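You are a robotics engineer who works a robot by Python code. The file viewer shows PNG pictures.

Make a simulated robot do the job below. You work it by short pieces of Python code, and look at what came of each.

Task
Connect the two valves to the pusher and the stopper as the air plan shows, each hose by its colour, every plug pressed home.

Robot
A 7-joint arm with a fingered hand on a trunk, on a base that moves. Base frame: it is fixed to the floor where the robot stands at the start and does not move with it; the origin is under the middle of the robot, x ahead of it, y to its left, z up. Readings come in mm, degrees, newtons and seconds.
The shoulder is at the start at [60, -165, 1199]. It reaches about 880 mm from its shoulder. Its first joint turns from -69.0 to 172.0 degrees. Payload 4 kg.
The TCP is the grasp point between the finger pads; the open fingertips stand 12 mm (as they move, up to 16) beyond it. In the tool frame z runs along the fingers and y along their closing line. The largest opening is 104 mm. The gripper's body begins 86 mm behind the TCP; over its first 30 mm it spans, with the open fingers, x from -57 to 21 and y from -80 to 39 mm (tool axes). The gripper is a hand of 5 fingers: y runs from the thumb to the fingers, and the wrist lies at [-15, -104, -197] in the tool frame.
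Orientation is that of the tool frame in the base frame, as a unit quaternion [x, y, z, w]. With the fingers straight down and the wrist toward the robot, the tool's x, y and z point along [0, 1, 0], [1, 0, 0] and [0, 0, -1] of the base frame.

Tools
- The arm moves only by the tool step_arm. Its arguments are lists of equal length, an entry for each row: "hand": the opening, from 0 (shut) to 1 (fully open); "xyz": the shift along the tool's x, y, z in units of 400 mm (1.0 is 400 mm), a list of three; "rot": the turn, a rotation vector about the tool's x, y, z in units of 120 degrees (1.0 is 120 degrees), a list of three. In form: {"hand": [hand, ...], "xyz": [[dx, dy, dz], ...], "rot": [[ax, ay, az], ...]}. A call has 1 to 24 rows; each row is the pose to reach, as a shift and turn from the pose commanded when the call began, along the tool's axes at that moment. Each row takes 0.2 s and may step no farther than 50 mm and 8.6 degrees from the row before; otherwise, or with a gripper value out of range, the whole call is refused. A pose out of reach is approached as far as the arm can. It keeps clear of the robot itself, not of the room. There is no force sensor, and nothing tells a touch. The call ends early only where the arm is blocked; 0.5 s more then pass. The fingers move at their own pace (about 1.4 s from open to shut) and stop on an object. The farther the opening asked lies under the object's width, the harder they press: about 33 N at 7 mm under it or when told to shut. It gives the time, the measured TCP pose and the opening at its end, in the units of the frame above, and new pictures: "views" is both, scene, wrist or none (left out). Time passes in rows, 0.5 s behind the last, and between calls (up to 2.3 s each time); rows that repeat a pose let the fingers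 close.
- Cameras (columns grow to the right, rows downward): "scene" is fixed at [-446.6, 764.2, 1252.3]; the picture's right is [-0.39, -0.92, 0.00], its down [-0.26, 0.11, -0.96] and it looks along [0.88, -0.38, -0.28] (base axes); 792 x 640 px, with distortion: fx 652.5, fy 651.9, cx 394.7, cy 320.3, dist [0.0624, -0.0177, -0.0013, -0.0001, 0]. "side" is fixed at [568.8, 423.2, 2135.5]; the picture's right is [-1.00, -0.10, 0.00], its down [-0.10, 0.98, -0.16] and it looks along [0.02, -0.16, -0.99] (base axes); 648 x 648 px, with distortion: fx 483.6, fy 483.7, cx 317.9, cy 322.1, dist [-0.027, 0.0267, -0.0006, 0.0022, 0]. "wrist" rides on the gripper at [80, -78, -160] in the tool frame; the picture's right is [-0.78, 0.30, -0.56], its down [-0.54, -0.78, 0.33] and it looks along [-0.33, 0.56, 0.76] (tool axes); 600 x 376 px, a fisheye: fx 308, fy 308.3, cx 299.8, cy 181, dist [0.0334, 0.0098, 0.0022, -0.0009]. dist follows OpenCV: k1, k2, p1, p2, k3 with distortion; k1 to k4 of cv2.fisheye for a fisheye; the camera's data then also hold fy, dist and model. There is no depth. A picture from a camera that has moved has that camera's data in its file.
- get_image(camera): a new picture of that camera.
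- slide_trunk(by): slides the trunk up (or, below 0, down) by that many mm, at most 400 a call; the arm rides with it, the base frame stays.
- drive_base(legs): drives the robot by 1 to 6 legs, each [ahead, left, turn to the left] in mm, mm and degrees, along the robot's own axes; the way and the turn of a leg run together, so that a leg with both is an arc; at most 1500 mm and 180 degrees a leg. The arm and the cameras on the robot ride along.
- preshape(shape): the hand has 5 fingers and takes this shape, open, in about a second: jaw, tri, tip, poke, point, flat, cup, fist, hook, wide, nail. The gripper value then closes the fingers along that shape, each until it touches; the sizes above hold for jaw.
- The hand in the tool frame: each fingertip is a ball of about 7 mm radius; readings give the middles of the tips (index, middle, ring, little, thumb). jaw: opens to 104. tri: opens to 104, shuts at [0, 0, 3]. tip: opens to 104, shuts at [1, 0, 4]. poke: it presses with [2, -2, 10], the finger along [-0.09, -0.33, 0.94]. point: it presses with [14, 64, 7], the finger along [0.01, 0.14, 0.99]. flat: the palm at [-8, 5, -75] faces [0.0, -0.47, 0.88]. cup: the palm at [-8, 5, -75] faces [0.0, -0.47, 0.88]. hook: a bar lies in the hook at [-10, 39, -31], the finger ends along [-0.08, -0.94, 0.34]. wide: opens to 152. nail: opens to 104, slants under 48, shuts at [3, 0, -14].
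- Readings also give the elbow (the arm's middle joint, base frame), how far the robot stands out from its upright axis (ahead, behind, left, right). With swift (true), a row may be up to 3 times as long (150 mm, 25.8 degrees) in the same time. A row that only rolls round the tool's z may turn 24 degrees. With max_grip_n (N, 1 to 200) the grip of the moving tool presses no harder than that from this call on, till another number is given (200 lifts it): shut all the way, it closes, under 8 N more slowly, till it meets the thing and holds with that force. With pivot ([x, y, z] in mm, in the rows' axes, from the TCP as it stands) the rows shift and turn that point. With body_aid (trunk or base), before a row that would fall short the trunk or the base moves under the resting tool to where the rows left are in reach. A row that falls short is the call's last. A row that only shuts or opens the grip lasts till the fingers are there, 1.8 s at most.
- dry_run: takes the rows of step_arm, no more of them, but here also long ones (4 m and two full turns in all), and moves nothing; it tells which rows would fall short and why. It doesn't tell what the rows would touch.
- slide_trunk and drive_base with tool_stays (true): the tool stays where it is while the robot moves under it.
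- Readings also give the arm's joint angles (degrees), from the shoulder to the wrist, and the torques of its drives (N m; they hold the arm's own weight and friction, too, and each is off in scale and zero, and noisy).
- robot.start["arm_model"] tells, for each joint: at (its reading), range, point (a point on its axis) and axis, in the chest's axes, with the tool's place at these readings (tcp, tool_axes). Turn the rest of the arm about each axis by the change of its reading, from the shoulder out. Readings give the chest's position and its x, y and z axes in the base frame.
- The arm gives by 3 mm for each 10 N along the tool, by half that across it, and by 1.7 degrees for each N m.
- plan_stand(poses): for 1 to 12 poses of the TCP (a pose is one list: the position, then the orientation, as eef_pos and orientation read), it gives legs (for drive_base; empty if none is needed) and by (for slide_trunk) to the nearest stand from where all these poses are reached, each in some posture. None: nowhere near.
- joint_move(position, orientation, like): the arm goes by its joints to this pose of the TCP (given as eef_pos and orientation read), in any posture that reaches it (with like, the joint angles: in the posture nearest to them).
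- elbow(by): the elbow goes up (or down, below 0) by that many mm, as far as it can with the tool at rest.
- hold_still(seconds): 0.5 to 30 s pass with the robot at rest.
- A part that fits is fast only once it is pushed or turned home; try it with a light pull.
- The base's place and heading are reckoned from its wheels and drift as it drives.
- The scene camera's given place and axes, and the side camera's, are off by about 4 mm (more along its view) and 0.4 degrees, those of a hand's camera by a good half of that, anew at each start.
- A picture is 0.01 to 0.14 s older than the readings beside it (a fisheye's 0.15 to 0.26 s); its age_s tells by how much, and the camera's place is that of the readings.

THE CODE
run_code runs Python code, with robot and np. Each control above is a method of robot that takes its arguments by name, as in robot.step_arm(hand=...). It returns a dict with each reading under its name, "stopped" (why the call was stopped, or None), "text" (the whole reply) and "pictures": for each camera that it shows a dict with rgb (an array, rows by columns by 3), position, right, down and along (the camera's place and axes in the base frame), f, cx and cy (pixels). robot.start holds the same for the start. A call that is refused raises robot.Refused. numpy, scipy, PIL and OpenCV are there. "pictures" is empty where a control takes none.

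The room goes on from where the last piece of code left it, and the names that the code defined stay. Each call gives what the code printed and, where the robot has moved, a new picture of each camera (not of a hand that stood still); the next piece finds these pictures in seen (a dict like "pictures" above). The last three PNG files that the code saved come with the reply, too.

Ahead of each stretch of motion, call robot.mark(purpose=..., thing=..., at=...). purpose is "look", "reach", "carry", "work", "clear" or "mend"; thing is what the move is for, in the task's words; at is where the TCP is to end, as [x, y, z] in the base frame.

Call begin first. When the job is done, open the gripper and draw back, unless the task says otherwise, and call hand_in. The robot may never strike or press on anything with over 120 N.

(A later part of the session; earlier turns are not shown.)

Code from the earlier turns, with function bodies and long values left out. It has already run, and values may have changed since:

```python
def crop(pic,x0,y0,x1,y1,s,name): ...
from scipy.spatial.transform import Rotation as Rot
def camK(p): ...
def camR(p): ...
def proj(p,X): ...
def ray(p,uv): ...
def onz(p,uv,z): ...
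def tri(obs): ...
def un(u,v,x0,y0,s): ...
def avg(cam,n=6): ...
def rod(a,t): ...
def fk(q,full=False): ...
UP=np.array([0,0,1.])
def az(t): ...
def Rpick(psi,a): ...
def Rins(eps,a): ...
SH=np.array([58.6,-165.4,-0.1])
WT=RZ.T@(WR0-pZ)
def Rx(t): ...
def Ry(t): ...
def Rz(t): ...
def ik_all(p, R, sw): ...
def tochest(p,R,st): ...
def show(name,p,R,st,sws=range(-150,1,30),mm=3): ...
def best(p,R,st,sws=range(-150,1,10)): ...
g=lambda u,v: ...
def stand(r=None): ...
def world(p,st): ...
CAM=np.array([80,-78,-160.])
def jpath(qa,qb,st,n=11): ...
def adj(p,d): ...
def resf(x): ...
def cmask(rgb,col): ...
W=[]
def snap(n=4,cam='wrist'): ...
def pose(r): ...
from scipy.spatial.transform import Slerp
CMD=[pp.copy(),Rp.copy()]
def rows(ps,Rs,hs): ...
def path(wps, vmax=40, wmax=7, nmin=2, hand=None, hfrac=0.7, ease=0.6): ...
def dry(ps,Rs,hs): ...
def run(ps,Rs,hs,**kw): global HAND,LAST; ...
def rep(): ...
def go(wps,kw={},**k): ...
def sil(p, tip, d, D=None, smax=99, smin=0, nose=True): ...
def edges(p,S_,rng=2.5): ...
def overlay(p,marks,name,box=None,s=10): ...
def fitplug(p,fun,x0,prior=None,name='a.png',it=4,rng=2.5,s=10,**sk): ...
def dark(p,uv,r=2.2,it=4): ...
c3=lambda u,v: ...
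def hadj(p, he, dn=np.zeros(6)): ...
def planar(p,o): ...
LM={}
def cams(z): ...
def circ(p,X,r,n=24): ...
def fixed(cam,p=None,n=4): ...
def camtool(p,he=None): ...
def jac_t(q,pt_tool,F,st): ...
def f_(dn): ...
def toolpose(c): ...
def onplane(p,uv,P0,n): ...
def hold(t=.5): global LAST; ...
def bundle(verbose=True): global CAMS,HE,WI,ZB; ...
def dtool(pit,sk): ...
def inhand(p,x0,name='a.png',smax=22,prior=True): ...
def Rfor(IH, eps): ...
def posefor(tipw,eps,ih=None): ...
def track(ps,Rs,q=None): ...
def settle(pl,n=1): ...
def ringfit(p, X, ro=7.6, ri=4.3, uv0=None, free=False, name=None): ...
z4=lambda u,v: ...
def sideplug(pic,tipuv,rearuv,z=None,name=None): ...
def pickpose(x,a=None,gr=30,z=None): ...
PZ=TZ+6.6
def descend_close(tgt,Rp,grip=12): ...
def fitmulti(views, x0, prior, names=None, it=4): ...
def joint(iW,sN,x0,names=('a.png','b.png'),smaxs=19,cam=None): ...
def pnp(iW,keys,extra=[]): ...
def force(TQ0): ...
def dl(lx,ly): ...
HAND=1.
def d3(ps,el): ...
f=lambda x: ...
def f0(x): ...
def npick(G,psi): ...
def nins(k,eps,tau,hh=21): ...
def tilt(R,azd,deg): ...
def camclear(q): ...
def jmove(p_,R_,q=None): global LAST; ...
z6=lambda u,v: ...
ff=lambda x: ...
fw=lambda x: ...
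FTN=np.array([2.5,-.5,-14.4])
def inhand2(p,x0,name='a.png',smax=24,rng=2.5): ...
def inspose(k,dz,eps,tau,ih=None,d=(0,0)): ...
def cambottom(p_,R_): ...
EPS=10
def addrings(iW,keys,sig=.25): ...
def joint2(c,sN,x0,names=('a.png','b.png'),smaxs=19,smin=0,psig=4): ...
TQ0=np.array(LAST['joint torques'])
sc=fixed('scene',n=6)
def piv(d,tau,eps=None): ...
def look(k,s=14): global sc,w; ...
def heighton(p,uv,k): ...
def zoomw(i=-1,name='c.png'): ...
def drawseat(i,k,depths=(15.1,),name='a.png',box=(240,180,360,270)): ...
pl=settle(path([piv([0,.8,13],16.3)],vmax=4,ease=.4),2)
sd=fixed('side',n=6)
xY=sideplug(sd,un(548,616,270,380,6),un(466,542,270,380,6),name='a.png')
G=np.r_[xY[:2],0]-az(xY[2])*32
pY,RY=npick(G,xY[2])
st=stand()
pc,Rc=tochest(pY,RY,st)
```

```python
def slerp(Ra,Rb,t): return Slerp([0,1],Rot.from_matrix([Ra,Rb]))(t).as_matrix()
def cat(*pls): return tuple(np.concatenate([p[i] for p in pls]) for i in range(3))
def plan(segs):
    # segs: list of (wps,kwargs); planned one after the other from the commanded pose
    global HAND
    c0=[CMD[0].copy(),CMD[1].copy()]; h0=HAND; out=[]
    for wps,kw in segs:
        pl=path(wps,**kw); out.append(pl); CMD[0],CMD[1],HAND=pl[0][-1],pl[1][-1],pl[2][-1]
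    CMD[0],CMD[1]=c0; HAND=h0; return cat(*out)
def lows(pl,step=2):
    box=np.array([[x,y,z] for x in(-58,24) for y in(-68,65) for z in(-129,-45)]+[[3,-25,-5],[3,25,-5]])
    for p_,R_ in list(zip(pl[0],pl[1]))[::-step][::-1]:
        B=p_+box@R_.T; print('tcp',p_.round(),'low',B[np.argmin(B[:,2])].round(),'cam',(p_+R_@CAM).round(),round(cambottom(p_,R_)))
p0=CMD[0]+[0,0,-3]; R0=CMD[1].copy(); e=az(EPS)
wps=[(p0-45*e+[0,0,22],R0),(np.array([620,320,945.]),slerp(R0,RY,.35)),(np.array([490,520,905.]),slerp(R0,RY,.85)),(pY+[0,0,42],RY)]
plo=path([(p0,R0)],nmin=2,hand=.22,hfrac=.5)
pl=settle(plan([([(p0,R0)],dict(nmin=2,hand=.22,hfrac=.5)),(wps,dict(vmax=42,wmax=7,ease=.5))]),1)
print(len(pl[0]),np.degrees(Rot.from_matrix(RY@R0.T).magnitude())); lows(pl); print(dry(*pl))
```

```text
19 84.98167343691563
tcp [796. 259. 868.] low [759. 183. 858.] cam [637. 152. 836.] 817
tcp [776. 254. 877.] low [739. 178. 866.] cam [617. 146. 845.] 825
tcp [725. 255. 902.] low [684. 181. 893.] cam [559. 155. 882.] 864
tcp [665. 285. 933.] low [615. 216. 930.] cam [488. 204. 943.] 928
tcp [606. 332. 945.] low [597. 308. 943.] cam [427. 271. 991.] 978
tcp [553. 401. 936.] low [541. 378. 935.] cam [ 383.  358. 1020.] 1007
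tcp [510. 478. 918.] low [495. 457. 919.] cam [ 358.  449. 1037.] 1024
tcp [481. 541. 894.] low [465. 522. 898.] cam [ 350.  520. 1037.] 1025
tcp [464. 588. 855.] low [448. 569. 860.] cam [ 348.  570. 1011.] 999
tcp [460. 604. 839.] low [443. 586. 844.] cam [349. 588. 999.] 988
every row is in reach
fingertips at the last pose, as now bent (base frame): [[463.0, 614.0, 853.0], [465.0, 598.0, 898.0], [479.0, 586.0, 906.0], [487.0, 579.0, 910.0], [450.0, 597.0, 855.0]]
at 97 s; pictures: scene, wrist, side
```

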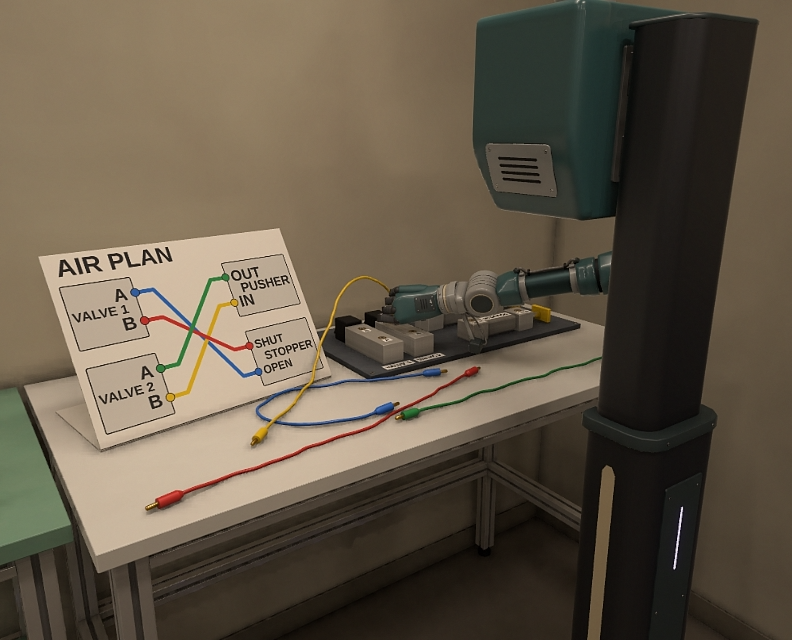

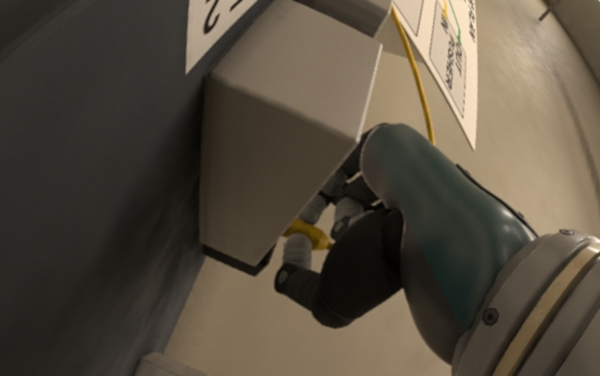

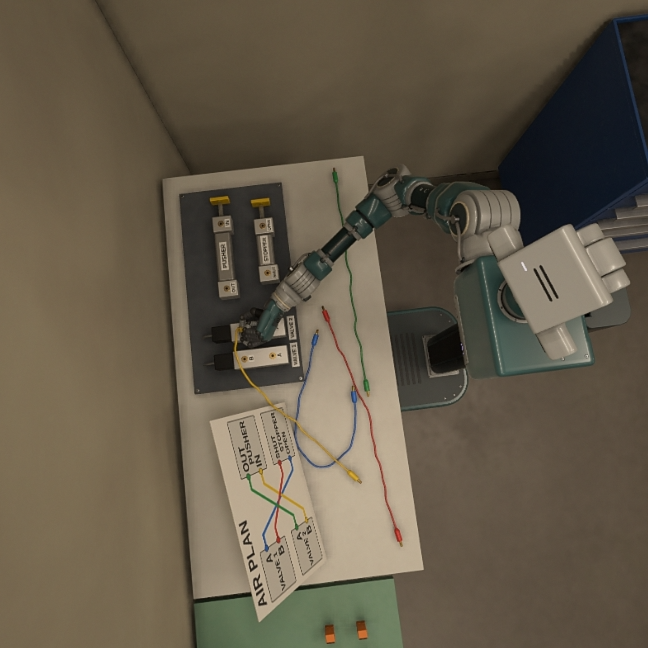

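```python
robot.mark(purpose='clear',thing='yellow plug in valve 2 B',at=wps[0][0].round().tolist())
run(*plan([([(p0,R0)],dict(nmin=2,hand=.22,hfrac=.5)),(wps[:1],dict(vmax=20,ease=.5))]))
robot.mark(purpose='reach',thing='second plug of the yellow hose',at=pY.round().tolist())
run(*settle(path(wps[1:],vmax=42,wmax=7,ease=.6),1))
sc=fixed('scene',n=6); u=np.ravel(proj(sc,LM['V2B'])).astype(int)
mk=[(proj(sc,np.array([s_[0] for s_ in sil(sc,LM['V2B']-UP*15.1,-UP,smin=15,nose=False)])),(255,255,255))]
overlay(sc,mk,'a.png',s=20)
w=snap(); crop(w,200,130,400,300,5,'c.png')
```

```text
eef [752.6 251.  888.3] err [ 0.54 -0.13 -0.23] [-0.22  0.17  0.03] w 22.9 tips [2.3, 17.9, -14.1] [2.5, -20.1, -15.5] 
 q [5.6, 38.0, -39.1, 100.7, 11.8, -4.3, -58.7] tq [8.05, 5.02, 5.44, 6.59, 0.03, 1.05, 0.06] chest z 1301.9
eef [460.2 603.9 840.3] err [ 0.42 -0.46  0.8 ] [ 0.07 -0.14  0.18] w 23.1 tips [2.3, 17.9, -14.1] [1.9, -19.5, -15.5] 
 q [35.1, -10.8, -87.0, 82.7, 6.4, -69.9, 51.2] tq [10.22, -8.35, 5.14, 6.32, -0.44, 0.34, -0.06] chest z 1298.7
at 105 s; pictures: scene, wrist, side, a.png, c.png
```

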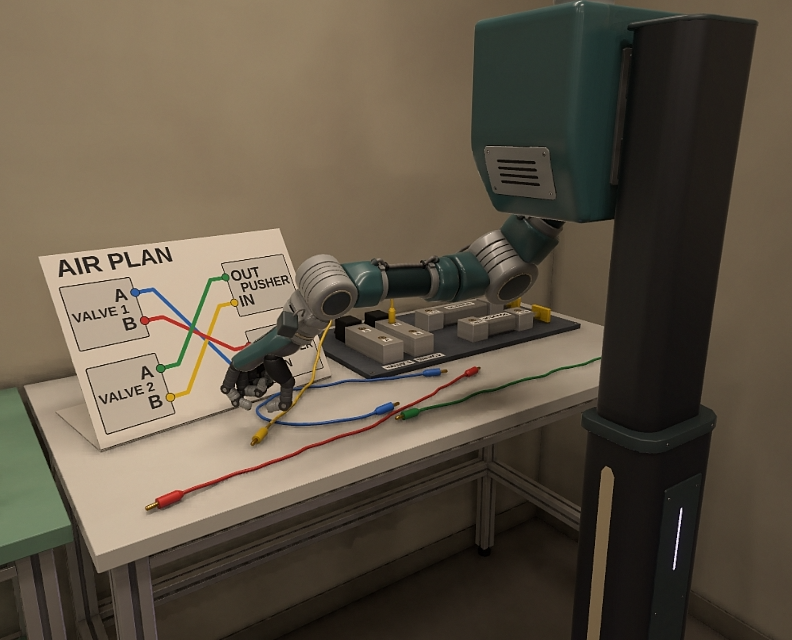

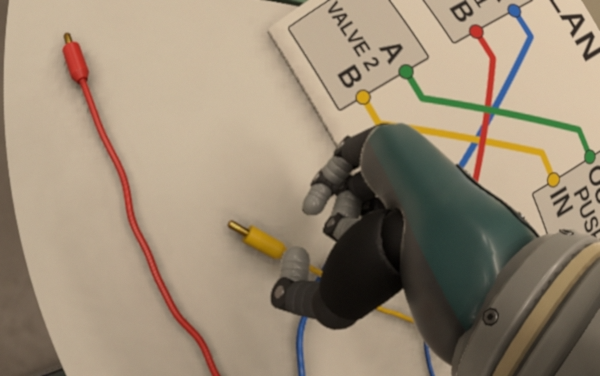

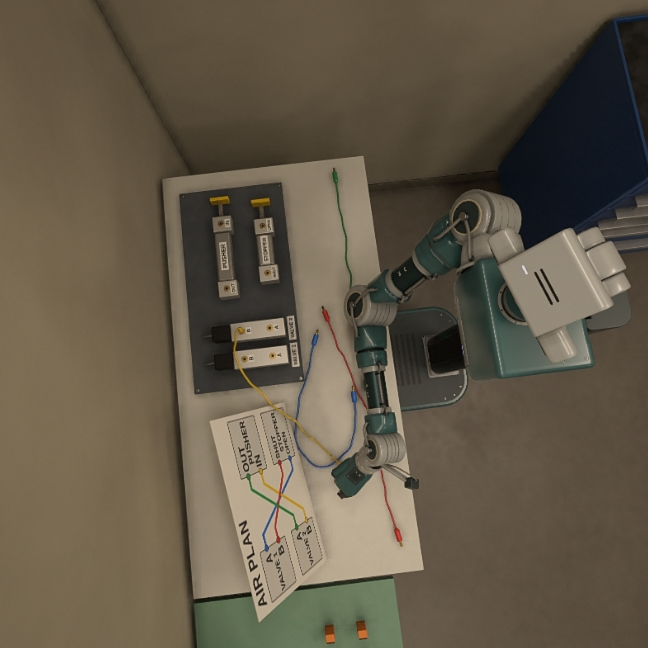

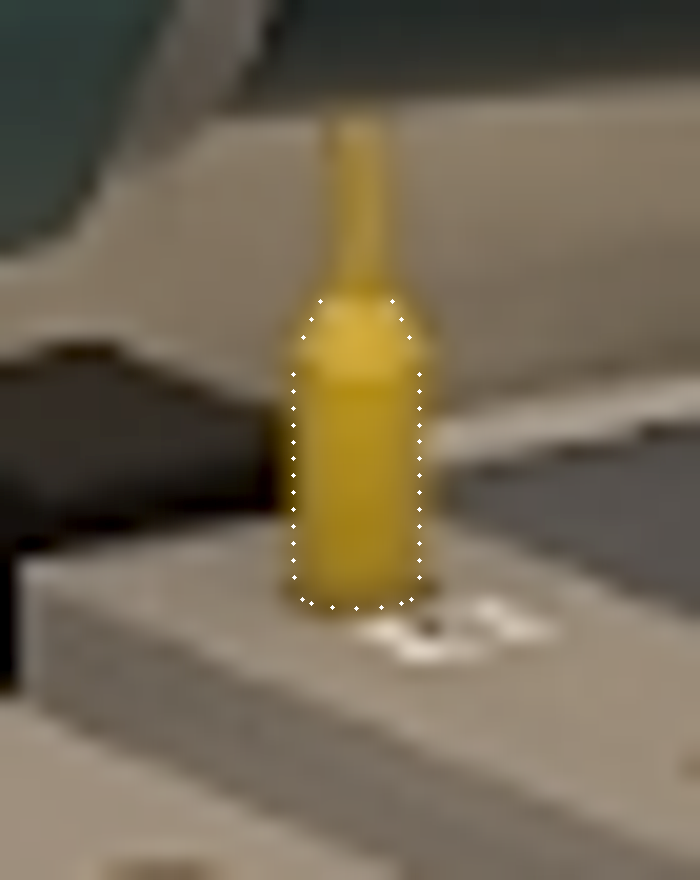

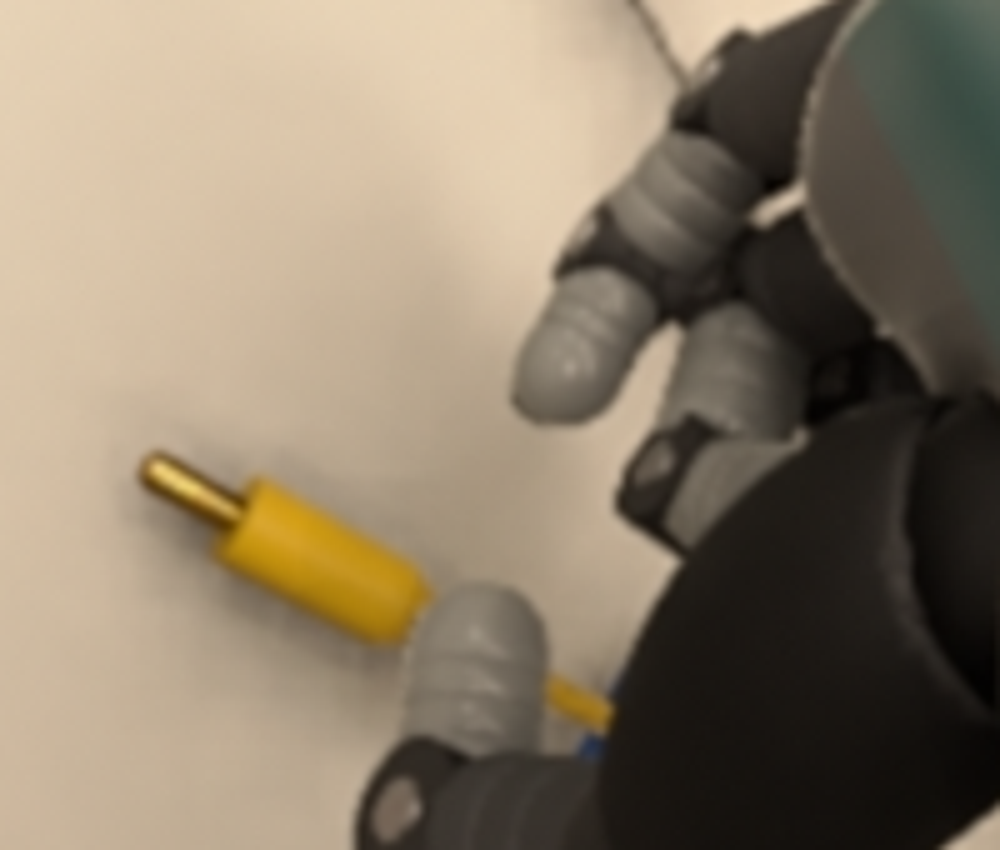

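```python
def wristplug(x0,name='a.png',smax=40):
    p=hadj(W[-1],HE)
    x=fitplug(p,lambda x:(np.array([x[0],x[1],PZ]),az(x[2])),x0,name=name,rng=3.5,s=12,smax=smax,it=5); print(x0,'->',x); return x
p=hadj(W[-1],HE); t=onz(p,un(143,465,200,130,5),PZ); r_=onz(p,un(400,605,200,130,5),PZ)
x=wristplug([t[0],t[1],np.degrees(np.arctan2(*(t-r_)[1::-1]))])
print(FTN)
```

```text
fit rms px 0.25 n 45 / 45
[np.float64(429.85190916528865), np.float64(623.0644401407848), np.float64(145.77463495106488)] -> [430.06 623.22 144.55]
[  2.5  -0.5 -14.4]
at 105 s; pictures: a.png
```

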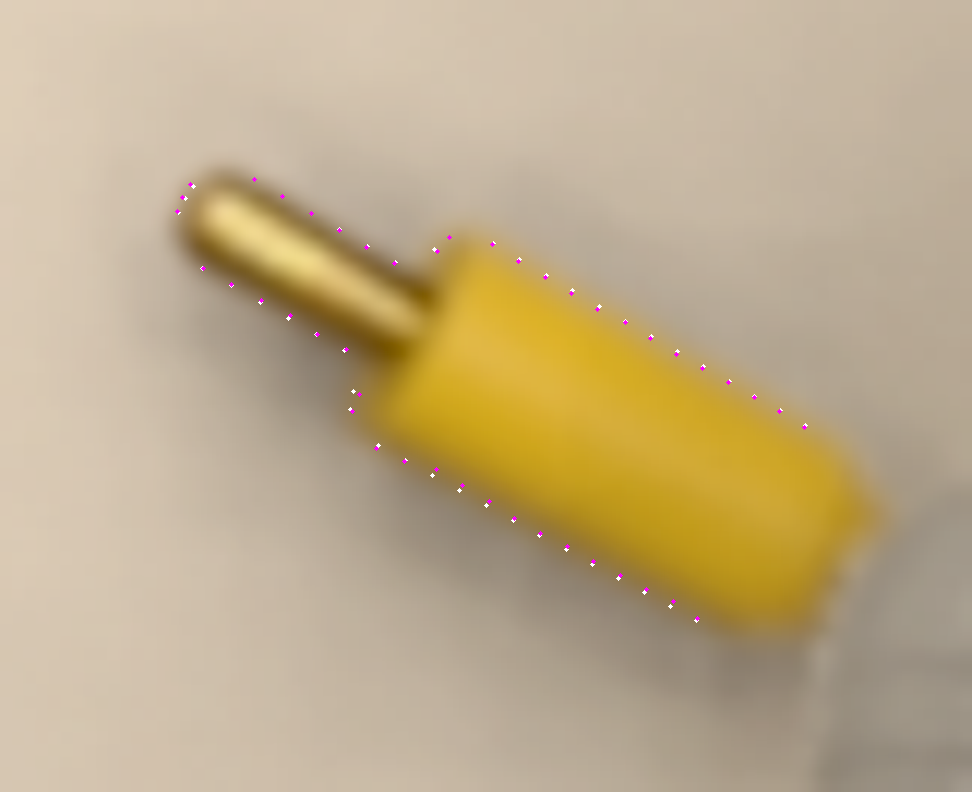

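```python
def pick(x,s=33.5,z=796.0,hand=.2):
    G=np.r_[x[:2],0]-az(x[2])*s; p_,R_=npick(G,x[2]); p_[2]=z
    pl=plan([([(p_+[0,0,14],R_),(p_,R_)],dict(vmax=12,hand=hand,ease=.8))]); run(*settle(pl,1))
    return p_,R_
def close(p_,R_,n=10):
    run(*settle(path([(p_+[0,0,-.6],R_)],nmin=3,hand=0.,hfrac=.3),1),max_grip_n=n)
pk,Rk=pick(x); w=snap(); crop(w,220,160,380,300,5,'a.png')
close(pk,Rk); w=snap(); crop(w,220,160,380,300,5,'b.png')
```

```text
eef [460.5 602.8 795.7] err [ 0.82  0.05 -0.3 ] [ 0.07 -0.14 -0.08] w 20.8 tips [3.3, 17.7, -13.8] [3.1, -17.4, -15.4] 
 q [32.3, -10.9, -88.4, 76.2, 3.5, -63.3, 52.1] tq [9.26, -9.12, 4.29, 6.21, -0.61, 0.46, 0.02] chest z 1298.7
eef [460.7 602.5 796. ] err [ 1.02 -0.25  0.6 ] [ 0.07 -0.14 -0.08] w 7.4 tips [3.2, 10.2, -13.0] [2.3, -12.8, -16.6] 
 q [32.3, -10.8, -88.4, 76.4, 3.5, -63.3, 52.0] tq [9.92, -8.75, 4.33, 6.0, -0.4, 0.25, -0.03] chest z 1298.7
at 108 s; pictures: scene, wrist, side, a.png, b.png
```

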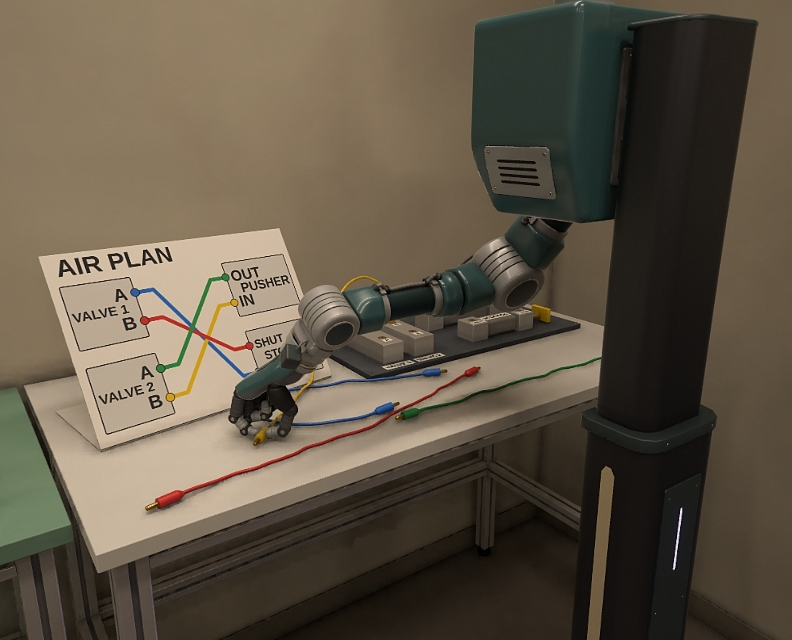

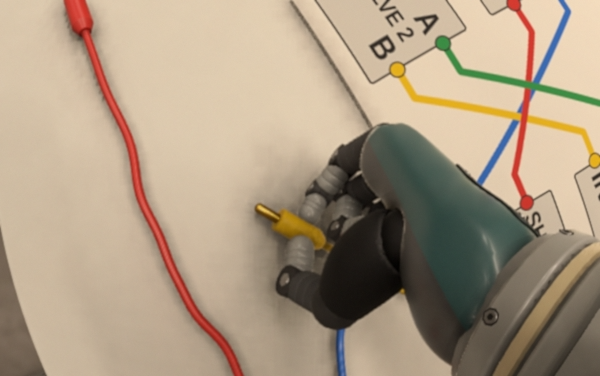

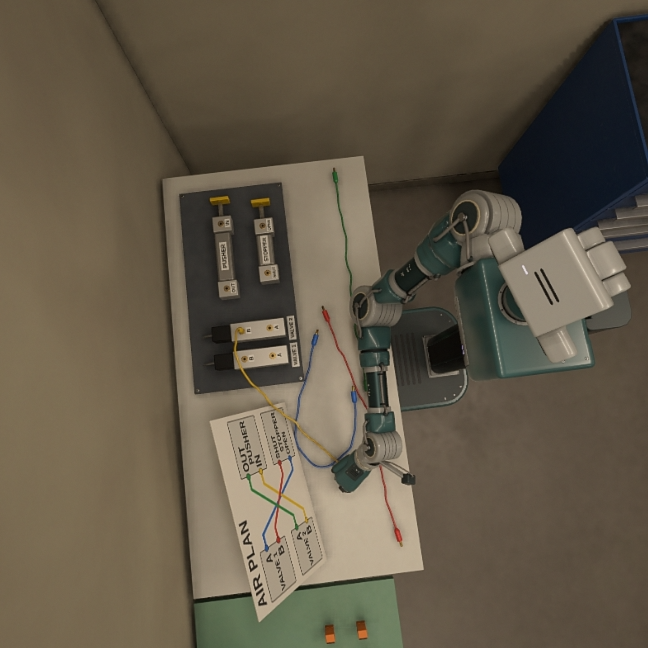

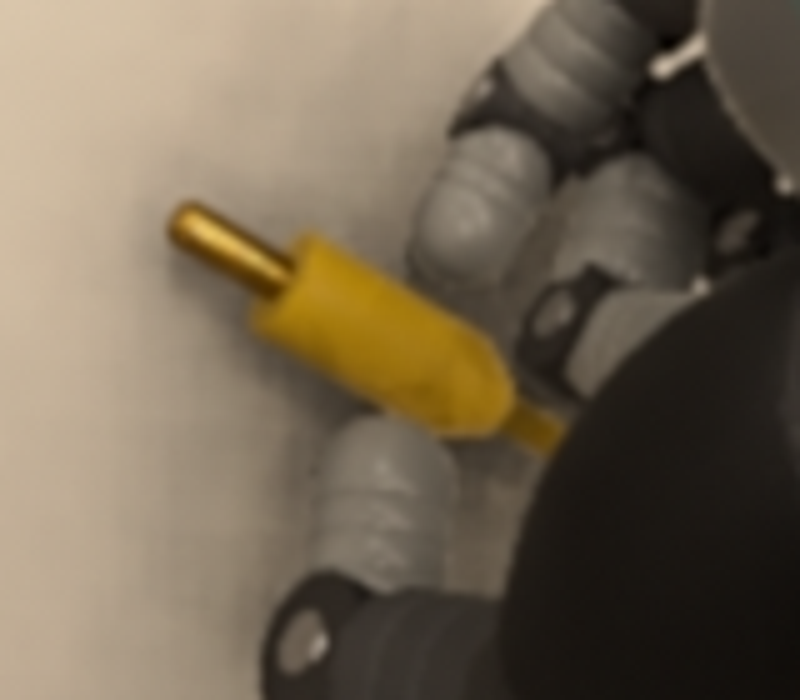

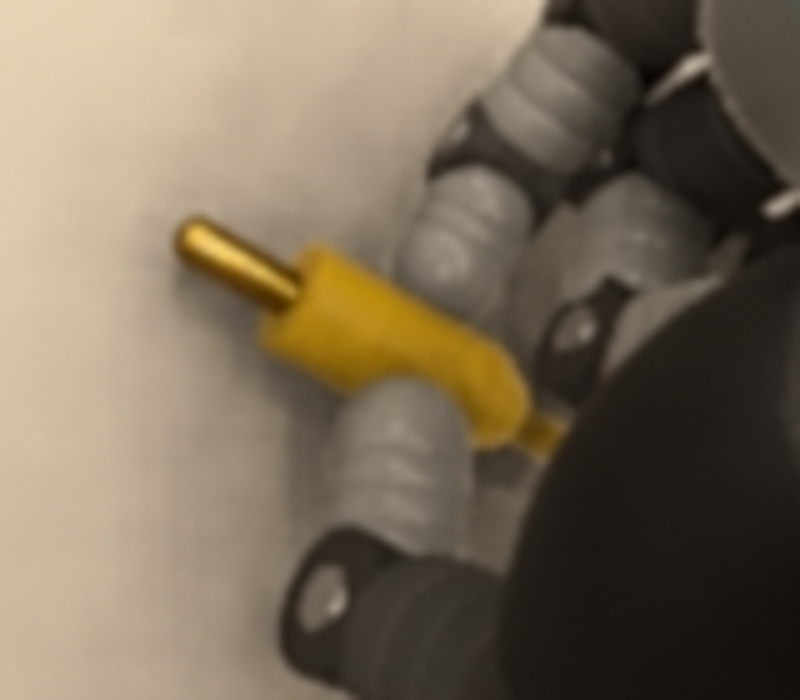

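```python
IH=inhand2(W[-1],[36.5,-1.3,-13.0,0,0],name='a.png',smax=26)
for nm,uv in [('stopper plate L',(252,203)),('stopper plate R',(271,201)),('board corner',(282,183))]: print(nm,onz(sd,uv,850 if 'plate' in nm else 812))
for eps in (-12,-5,3,10):
    p_,R_=inspose('IN',-15,eps,18,ih=[35,-1.3,-5]); print(eps,(p_+R_@[84,-85,-170]).round(),round(cambottom(p_,R_)),round(best(p_,R_,stand(),range(-170,1,10))[0],1))
EPS=-3
ph,Rh=inspose('IN',38,EPS,24)
R0=CMD[1].copy(); p0=CMD[0].copy()
wps=[(p0+[3,-2,30],R0),(np.array([500,520,915.]),slerp(R0,Rins(-15,50),.3)),(np.array([590,300,1030.]),Rins(-15,55)),(np.array([730,60,1050.]),Rins(-6,50)),(np.array([860,-30,985.]),Rins(EPS,36)),(ph,Rh)]
pl=settle(plan([(wps[:1],dict(vmax=9,ease=.3)),(wps[1:],dict(vmax=36,wmax=6,ease=.6))]),2)
print(len(pl[0])); lows(pl,3); print(dry(*pl))
print([round(np.linalg.norm(p_-LM['V2B']-[0,0,34])) for p_ in pl[0][::3]])
```

```text
fit rms px 0.14 n 31 / 31
in hand [33.71 -0.7  -9.52  4.48  0.33] at the tips [  2.8   -0.88 -11.95]
stopper plate L [ 798.42 -107.37  850.  ]
stopper plate R [ 745.84 -118.09  850.  ]
board corner [ 725.27 -192.27  812.  ]
-12 [693. -85. 842.] 824 57.4
-5 [ 700. -108.  842.] 824 47.8
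3 [ 712. -132.  842.] 824 34.5
10 [ 724. -152.  842.] 824 28.3
34
tcp [460. 602. 802.] low [443. 584. 807.] cam [350. 585. 962.] 951
tcp [463. 601. 825.] low [446. 582. 830.] cam [352. 584. 985.] 974
tcp [479. 566. 870.] low [463. 547. 874.] cam [ 356.  550. 1020.] 1008
tcp [506. 507. 925.] low [490. 487. 928.] cam [ 365.  490. 1060.] 1047
tcp [540. 419. 984.] low [526. 398. 987.] cam [ 383.  396. 1098.] 1086
tcp [ 584.  313. 1028.] low [ 572.  291. 1030.] cam [ 413.  280. 1116.] 1105
tcp [ 639.  198. 1042.] low [ 629.  175. 1044.] cam [ 467.  153. 1122.] 1109
tcp [ 705.   89. 1049.] low [ 697.   65. 1051.] cam [ 533.   33. 1123.] 1110
tcp [ 784.   13. 1035.] low [ 777.  -11. 1036.] cam [ 608.  -51. 1088.] 1074
tcp [858. -29. 987.] low [851. -54. 987.] cam [ 678.  -98. 1017.] 1002
tcp [895. -39. 933.] low [ 840. -104.  931.] cam [ 712. -108.  932.] 916
tcp [902. -40. 918.] low [ 847. -105.  914.] cam [ 719. -108.  910.] 893
would fall short: row 9, 10 (row 9: joint 4 at its end (1 is at the shoulder); short by 40.0 mm and 2.0 degrees; another posture of the arm reaches the last pose; with body_aid the robot looks for a place from which the rows are in reach)
fingertips at the last pose, as now bent (base frame): [[889.0, -29.0, 920.0], [854.0, -41.0, 948.0], [854.0, -44.0, 966.0], [853.0, -45.0, 979.0], [885.0, -52.0, 922.0]]
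[482, 476, 436, 377, 310, 252, 221, 246, 284, 311, 318, 320]
at 108 s; pictures: scene, wrist, side, a.png
```

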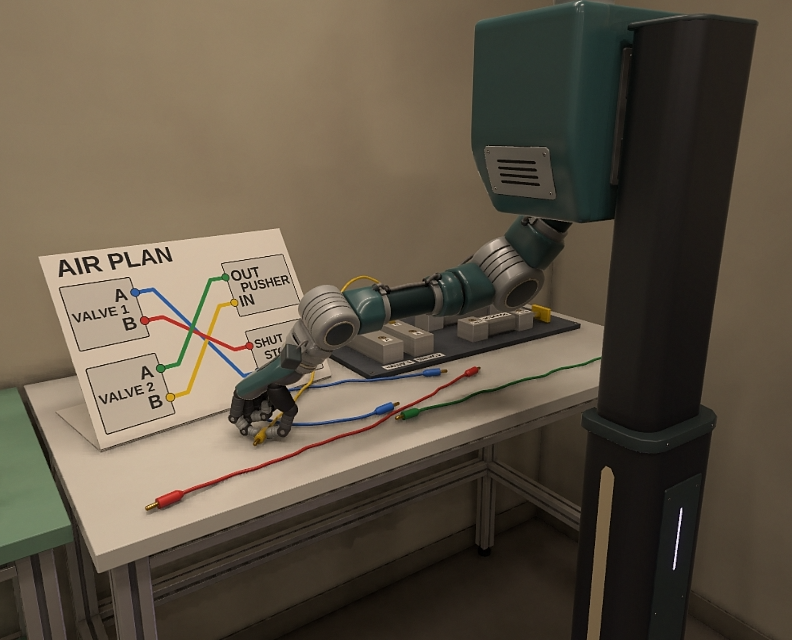

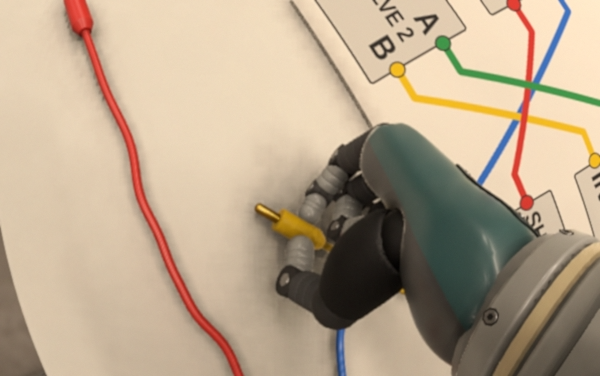

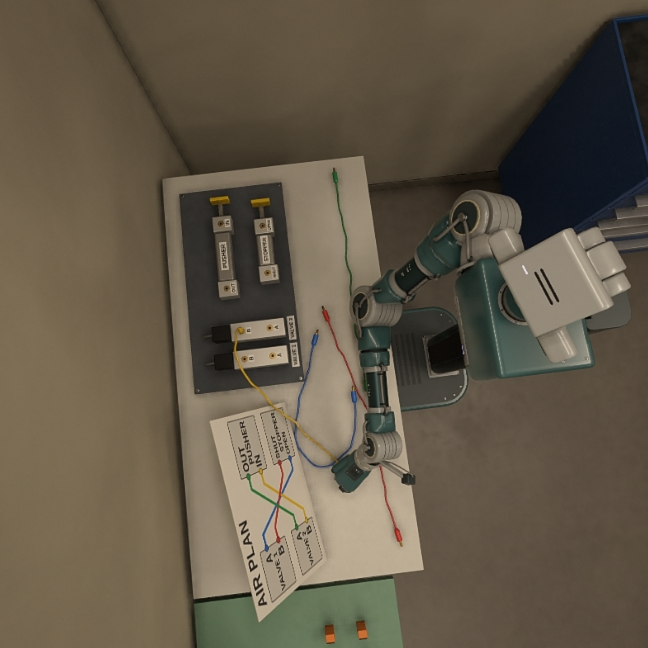

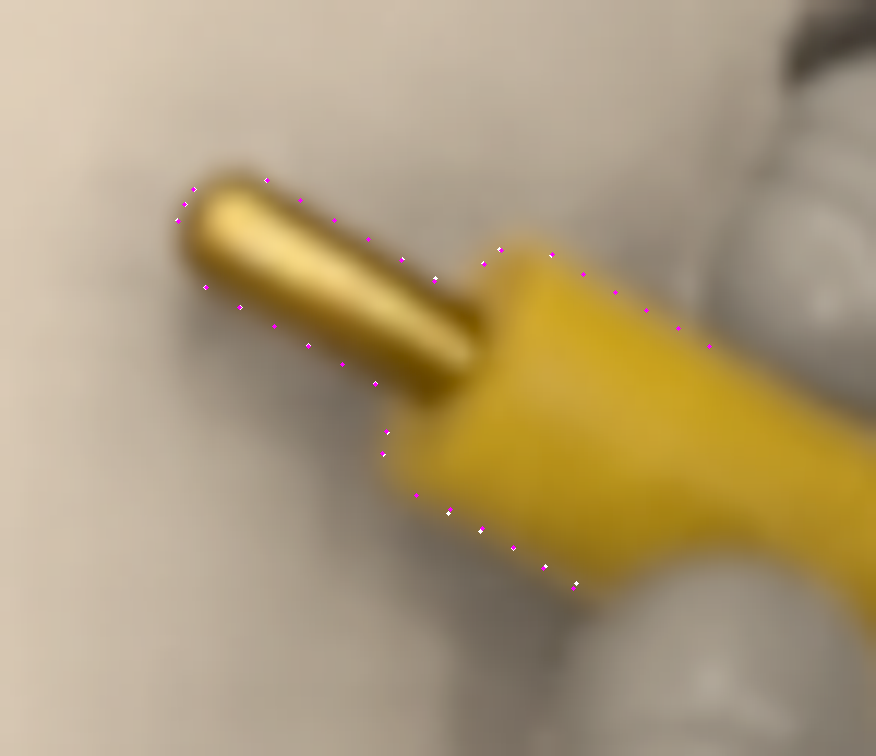

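```python
EPS=-8
ph,Rh=inspose('IN',38,EPS,24)
wps=[(p0+[3,-2,30],R0),(np.array([520,520,930.]),Rins(-32,80)),(np.array([680,320,1110.]),Rins(-20,72)),(np.array([830,90,1130.]),Rins(-10,65)),(np.array([895,-30,1010.]),Rins(EPS,42)),(ph,Rh)]
pl=settle(plan([(wps[:1],dict(vmax=9,ease=.3)),(wps[1:],dict(vmax=38,wmax=6,ease=.6))]),2)
print(len(pl[0])); lows(pl,3); print(dry(*pl))
print([round(np.linalg.norm(p_-LM['V2B']-[0,0,34])) for p_ in pl[0][::3]])
for t in track(pl[0][::3],pl[1][::3]): print(t)
```

```text
36
tcp [462. 601. 819.] low [445. 583. 824.] cam [352. 584. 979.] 967
tcp [476. 582. 852.] low [459. 563. 857.] cam [ 360.  567. 1009.] 997
tcp [507. 537. 910.] low [491. 518. 915.] cam [ 380.  526. 1057.] 1046
tcp [554. 476. 982.] low [539. 456. 986.] cam [ 419.  462. 1122.] 1110
tcp [ 617.  401. 1065.] low [ 603.  380. 1069.] cam [ 476.  379. 1198.] 1186
tcp [ 687.  311. 1112.] low [ 674.  289. 1115.] cam [ 542.  279. 1238.] 1227
tcp [ 763.  198. 1125.] low [ 752.  175. 1128.] cam [ 614.  156. 1244.] 1232
tcp [ 829.   91. 1130.] low [ 820.   67. 1133.] cam [ 678.   39. 1241.] 1230
tcp [ 879.    0. 1067.] low [ 870.  -24. 1068.] cam [ 706.  -52. 1139.] 1126
tcp [898. -35. 988.] low [888. -59. 989.] cam [ 713.  -87. 1022.] 1007
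tcp [901. -41. 931.] low [ 841. -102.  930.] cam [713. -94. 931.] 915
tcp [901. -42. 918.] low [ 842. -102.  914.] cam [714. -94. 910.] 893
every row is in reach
fingertips at the last pose, as now bent (base frame): [[890.0, -30.0, 920.0], [854.0, -39.0, 948.0], [854.0, -42.0, 966.0], [853.0, -43.0, 979.0], [884.0, -52.0, 922.0]]
[482, 476, 434, 375, 313, 273, 242, 260, 312, 331, 326, 321]
(array([ 33., -11., -88.,  77.,   4., -64.,  52.]), 12, -40)
(array([ 34., -10., -87.,  81.,   6., -67.,  50.]), 13, -40)
(array([ 38.,  -6., -86.,  92.,   8., -76.,  48.]), 17, -44)
(array([ 47.,   1., -84., 105.,  15., -85.,  44.]), 24, -52)
(array([ 63.,  14., -83., 118.,  31., -85.,  43.]), 26, -68)
(array([ 67.,  28., -69., 124.,  46., -84.,  26.]), 20, -68)
(array([ 69.,  47., -63., 122.,  60., -72.,   4.]), 22, -72)
(array([ 69.,  62., -61., 111.,  78., -61., -26.]), 33, -76)
(array([ 68.,  70., -62.,  98.,  92., -52., -55.]), 46, -80)
(array([ 50.,  73., -59.,  89., 102., -31., -86.]), 55, -88)
(array([  24.,   66.,  -38.,   83.,  112.,  -18., -116.]), 52, -84)
(array([  11.,   51.,  -18.,   76.,  120.,  -20., -147.]), 25, -68)
at 108 s; pictures: scene, wrist, side
```

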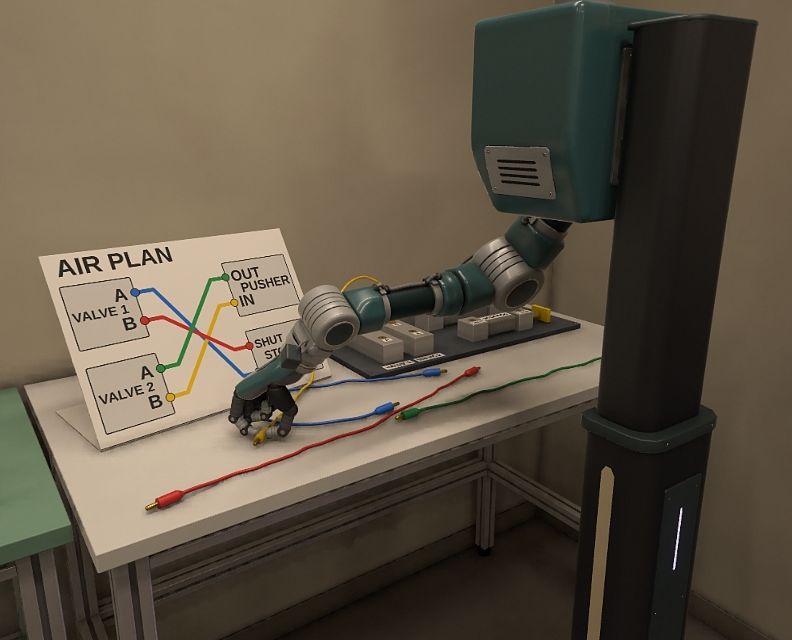

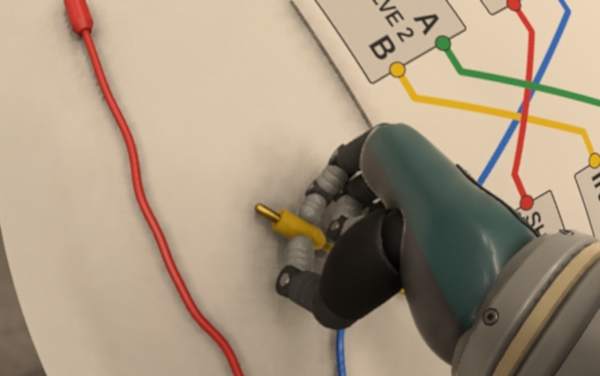

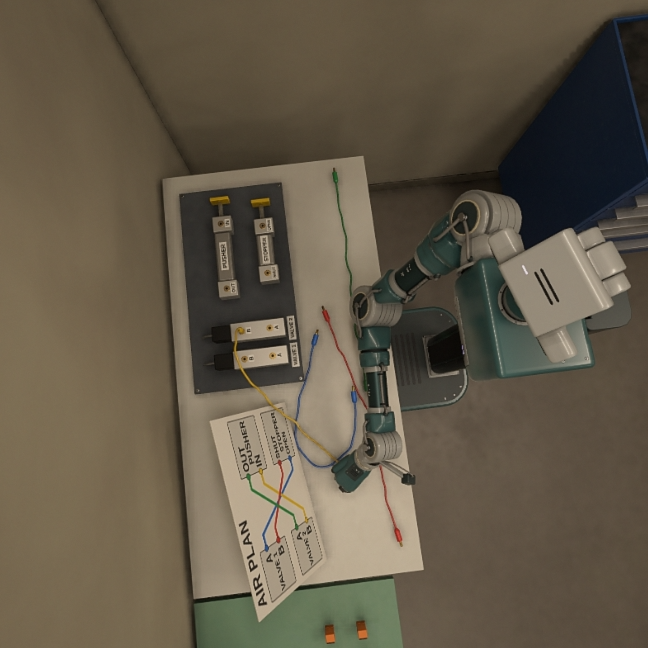

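```python
robot.mark(purpose='carry',thing='yellow plug to pusher IN',at=ph.round().tolist())
pl=plan([(wps[:1],dict(vmax=10,ease=.2)),(wps[1:4],dict(vmax=43,wmax=6,ease=.4))]); print(len(pl[0]))
r=run(*pl)
s1=avg('scene',1)
if not r['stopped'] and r['width']>5:
    pl=settle(path(wps[4:],vmax=30,wmax=6,ease=.7),2); t=dry(*pl); print(t)
    if t.startswith('every'): run(*pl)
crop(s1,250,150,650,400,3,'b.png')
w=snap(); crop(w,170,110,400,300,5,'c.png')
```

```text
23
eef [ 832.5   89.3 1131.5] err [ 2.5 -0.7  1.5] [ 0.13  0.07 -0.08] w 7.4 tips [3.4, 10.2, -14.0] [2.6, -12.6, -15.1] 
 q [59.2, 63.4, -46.1, 100.1, 85.7, -64.4, -47.0] tq [13.24, 6.27, 8.86, 1.63, 0.26, 0.83, 0.0] chest z 1296.8
every row is in reach
fingertips at the last pose, as now bent (base frame): [[889.0, -30.0, 920.0], [851.0, -38.0, 949.0], [853.0, -39.0, 968.0], [852.0, -40.0, 981.0], [885.0, -53.0, 921.0]]
eef [901.1 -42.3 917.1] err [-0.39 -0.63 -0.72] [ 0.02 -0.11 -0.05] w 7.3 tips [3.4, 10.2, -14.0] [2.6, -12.6, -15.1] 
 q [10.7, 51.6, -18.3, 77.1, 119.0, -19.3, -145.4] tq [10.83, 12.42, 6.97, 4.87, 0.34, 0.44, 0.09] chest z 1298.9
at 116 s; pictures: scene, wrist, side, b.png, c.png
```

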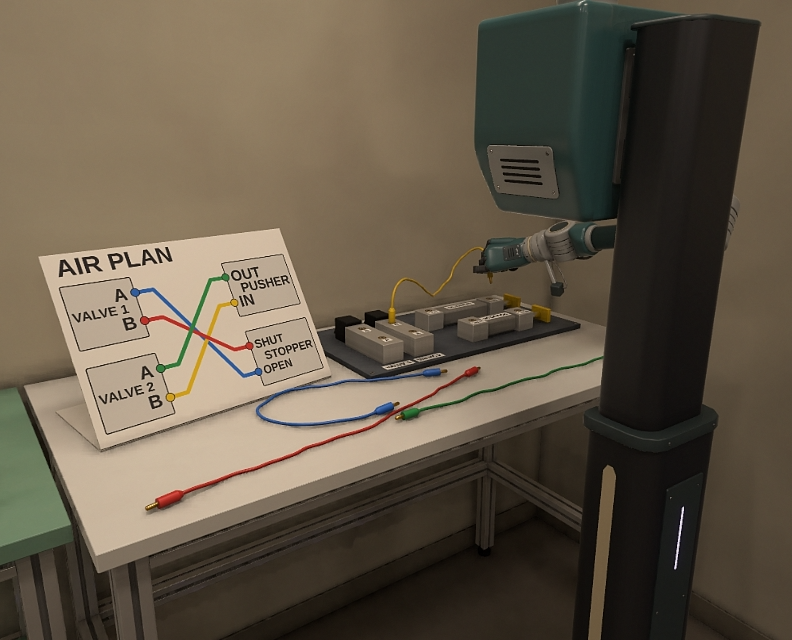

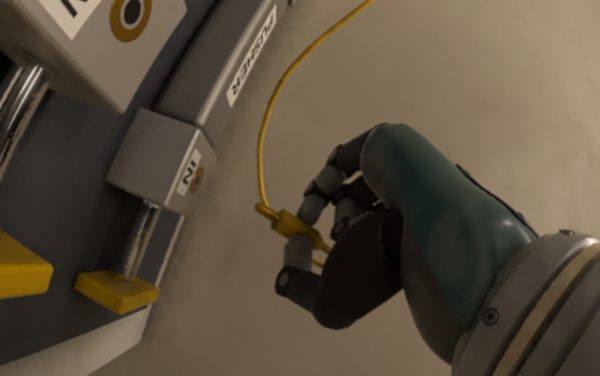

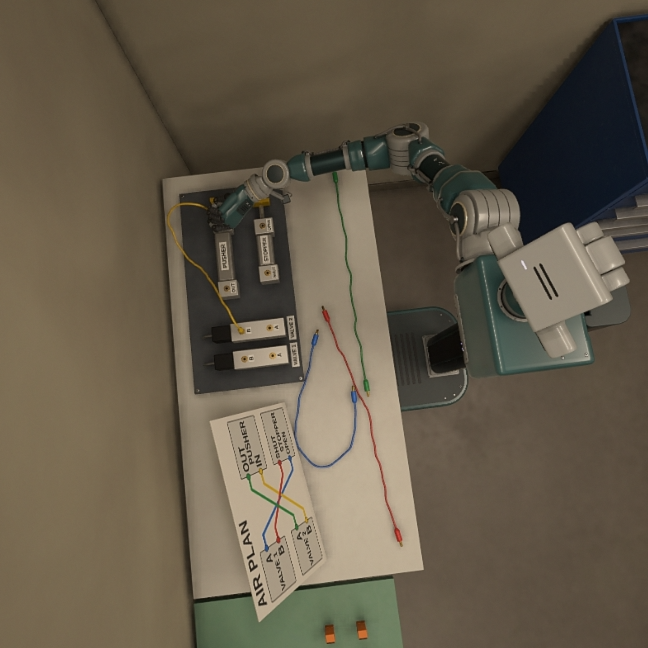

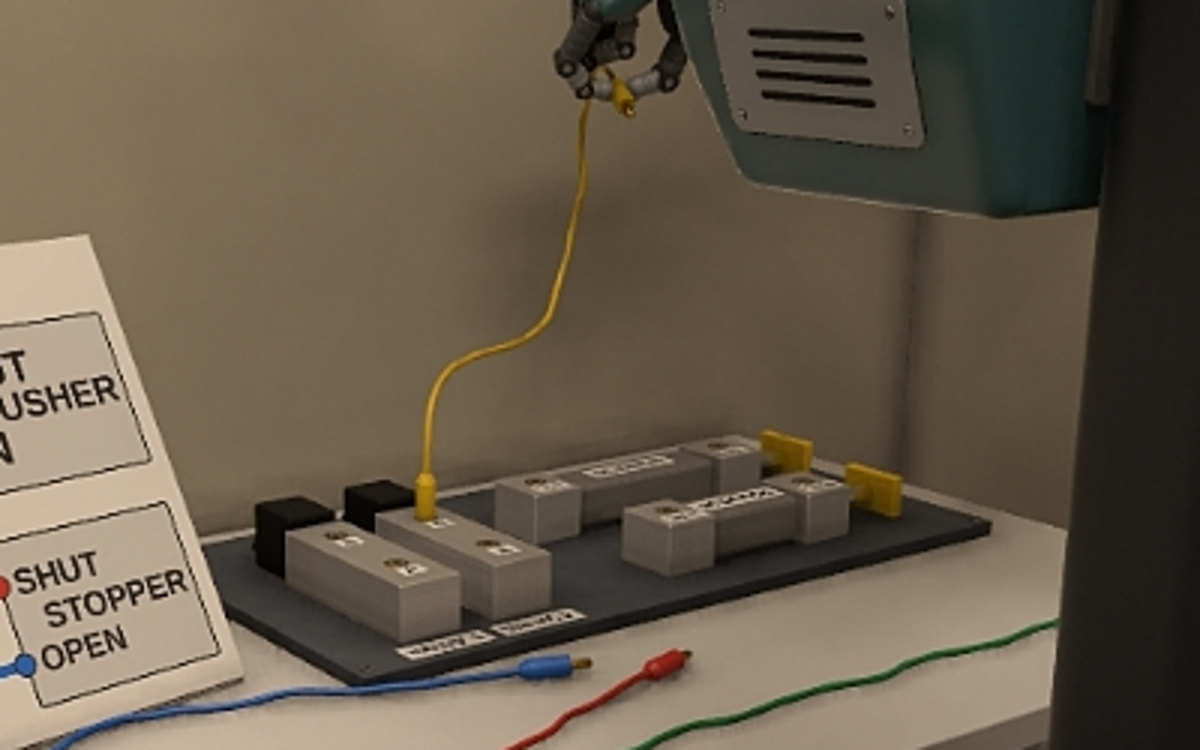

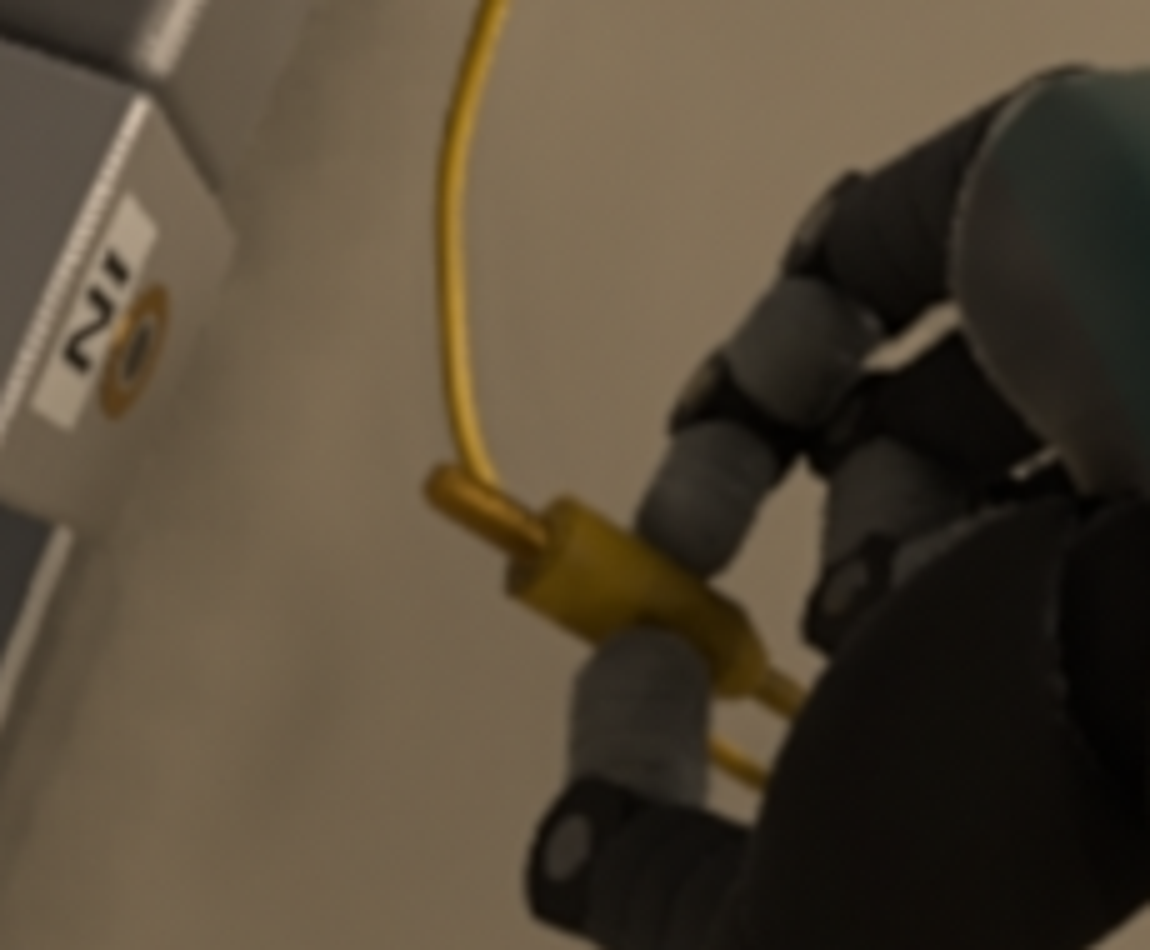

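```python
iW=len(W)-1; print({k:v.round(1) for k,v in LM.items()})
addrings(iW,['IN','OPEN']); o=bundle(False); print({k:v.round(1) for k,v in LM.items()},HE)
```

```text
{'IN': array([879.2, -39.2, 852.9]), 'OPEN': array([762.2, -43.8, 852.8]), 'OUT': array([839.7, 142.6, 852.8]), 'SHUT': array([733.4,  89.5, 852.8]), 'V1A': array([695.3, 313.8, 852.7]), 'V1B': array([768.8, 329.6, 852.7]), 'V2A': array([711.1, 240.2, 852.8]), 'V2B': array([784.9, 256.1, 852.8]), 'blueL': array([449.6, 530.9, 808.8]), 'blueR': array([580.9, -63.7, 808.5]), 'bscrewFL': array([616.6, 364.3, 814.9]), 'bscrewFR': array([ 734.7, -184.1,  815.6]), 'btip': array([589.4, -90.4, 808.9]), 'cardTL': array([ 642.4,  875. , 1065.7]), 'cardTR': array([ 791.7,  484. , 1065.4]), 'greenL': array([434.7, 366.8, 809. ]), 'greenR': array([ 573.4, -228.3,  808.6]), 'redL': array([325.3, 745.5, 808.7]), 'redR': array([563.8, 184.6, 808.6]), 'tFL': array([251.1, 825.7, 801.9]), 'tFR': array([ 496.7, -304.4,  802. ]), 'yelL': array([376.5, 799.9, 808.8]), 'bLg': array([463.1, 428.7, 809. ])}
IN ring-pred [-0.95  0.85]
OPEN ring-pred [-2.64 -0.47]
{'IN': array([879.1, -39.5, 852.8]), 'OPEN': array([761.9, -44. , 852.7]), 'OUT': array([839.7, 142.4, 852.7]), 'SHUT': array([733.4,  89.4, 852.7]), 'V1A': array([695.4, 313.8, 852.6]), 'V1B': array([768.9, 329.6, 852.6]), 'V2A': array([711.1, 240.2, 852.7]), 'V2B': array([784.9, 256.1, 852.7]), 'blueL': array([449.8, 531.2, 808.6]), 'blueR': array([580.7, -63.7, 808.3]), 'bscrewFL': array([616.7, 364.4, 814.8]), 'bscrewFR': array([ 734.6, -184.3,  815.5]), 'btip': array([589.2, -90.5, 808.7]), 'cardTL': array([ 642.8,  875.3, 1065.7]), 'cardTR': array([ 791.9,  484.1, 1065.4]), 'greenL': array([434.7, 367.1, 808.8]), 'greenR': array([ 573.1, -228.5,  808.4]), 'redL':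 array([325.6, 746. , 808.5]), 'redR': array([563.8, 184.7, 808.4]), 'tFL': array([251.4, 826.2, 801.7]), 'tFR': array([ 496.5, -304.6,  801.8]), 'yelL': array([376.9, 800.4, 808.6]), 'bLg': array([463.2, 428.9, 808.8])} [-0.38  0.42 -0.27 -0.07  0.21  0.28]
at 116 s; pictures: none, as the robot has not moved
```

```python
sN=fixed('scene',n=8)
IH,tip,dw,pt,Rt=joint2(CAMS[iW],sN,IH,smaxs=16)
print('tool-cmd',pt-CMD[0],np.degrees(Rot.from_matrix(Rt@CMD[1].T).as_rotvec()))
```

```text
in hand [ 34.32  -0.8  -11.4    0.21   1.36  -0.18   0.33] +- [0.24 0.4  0.77 1.19 0.7  0.51 0.44] at tips [  2.8   -1.55 -11.51] 
 tip [877.42 -41.11 890.98] lean deg [-22.77   4.59]
tool-cmd [ 0.21 -2.05 -0.17] [ 0.02  0.09 -0.02]
at 116 s; pictures: a.png, b.png
```

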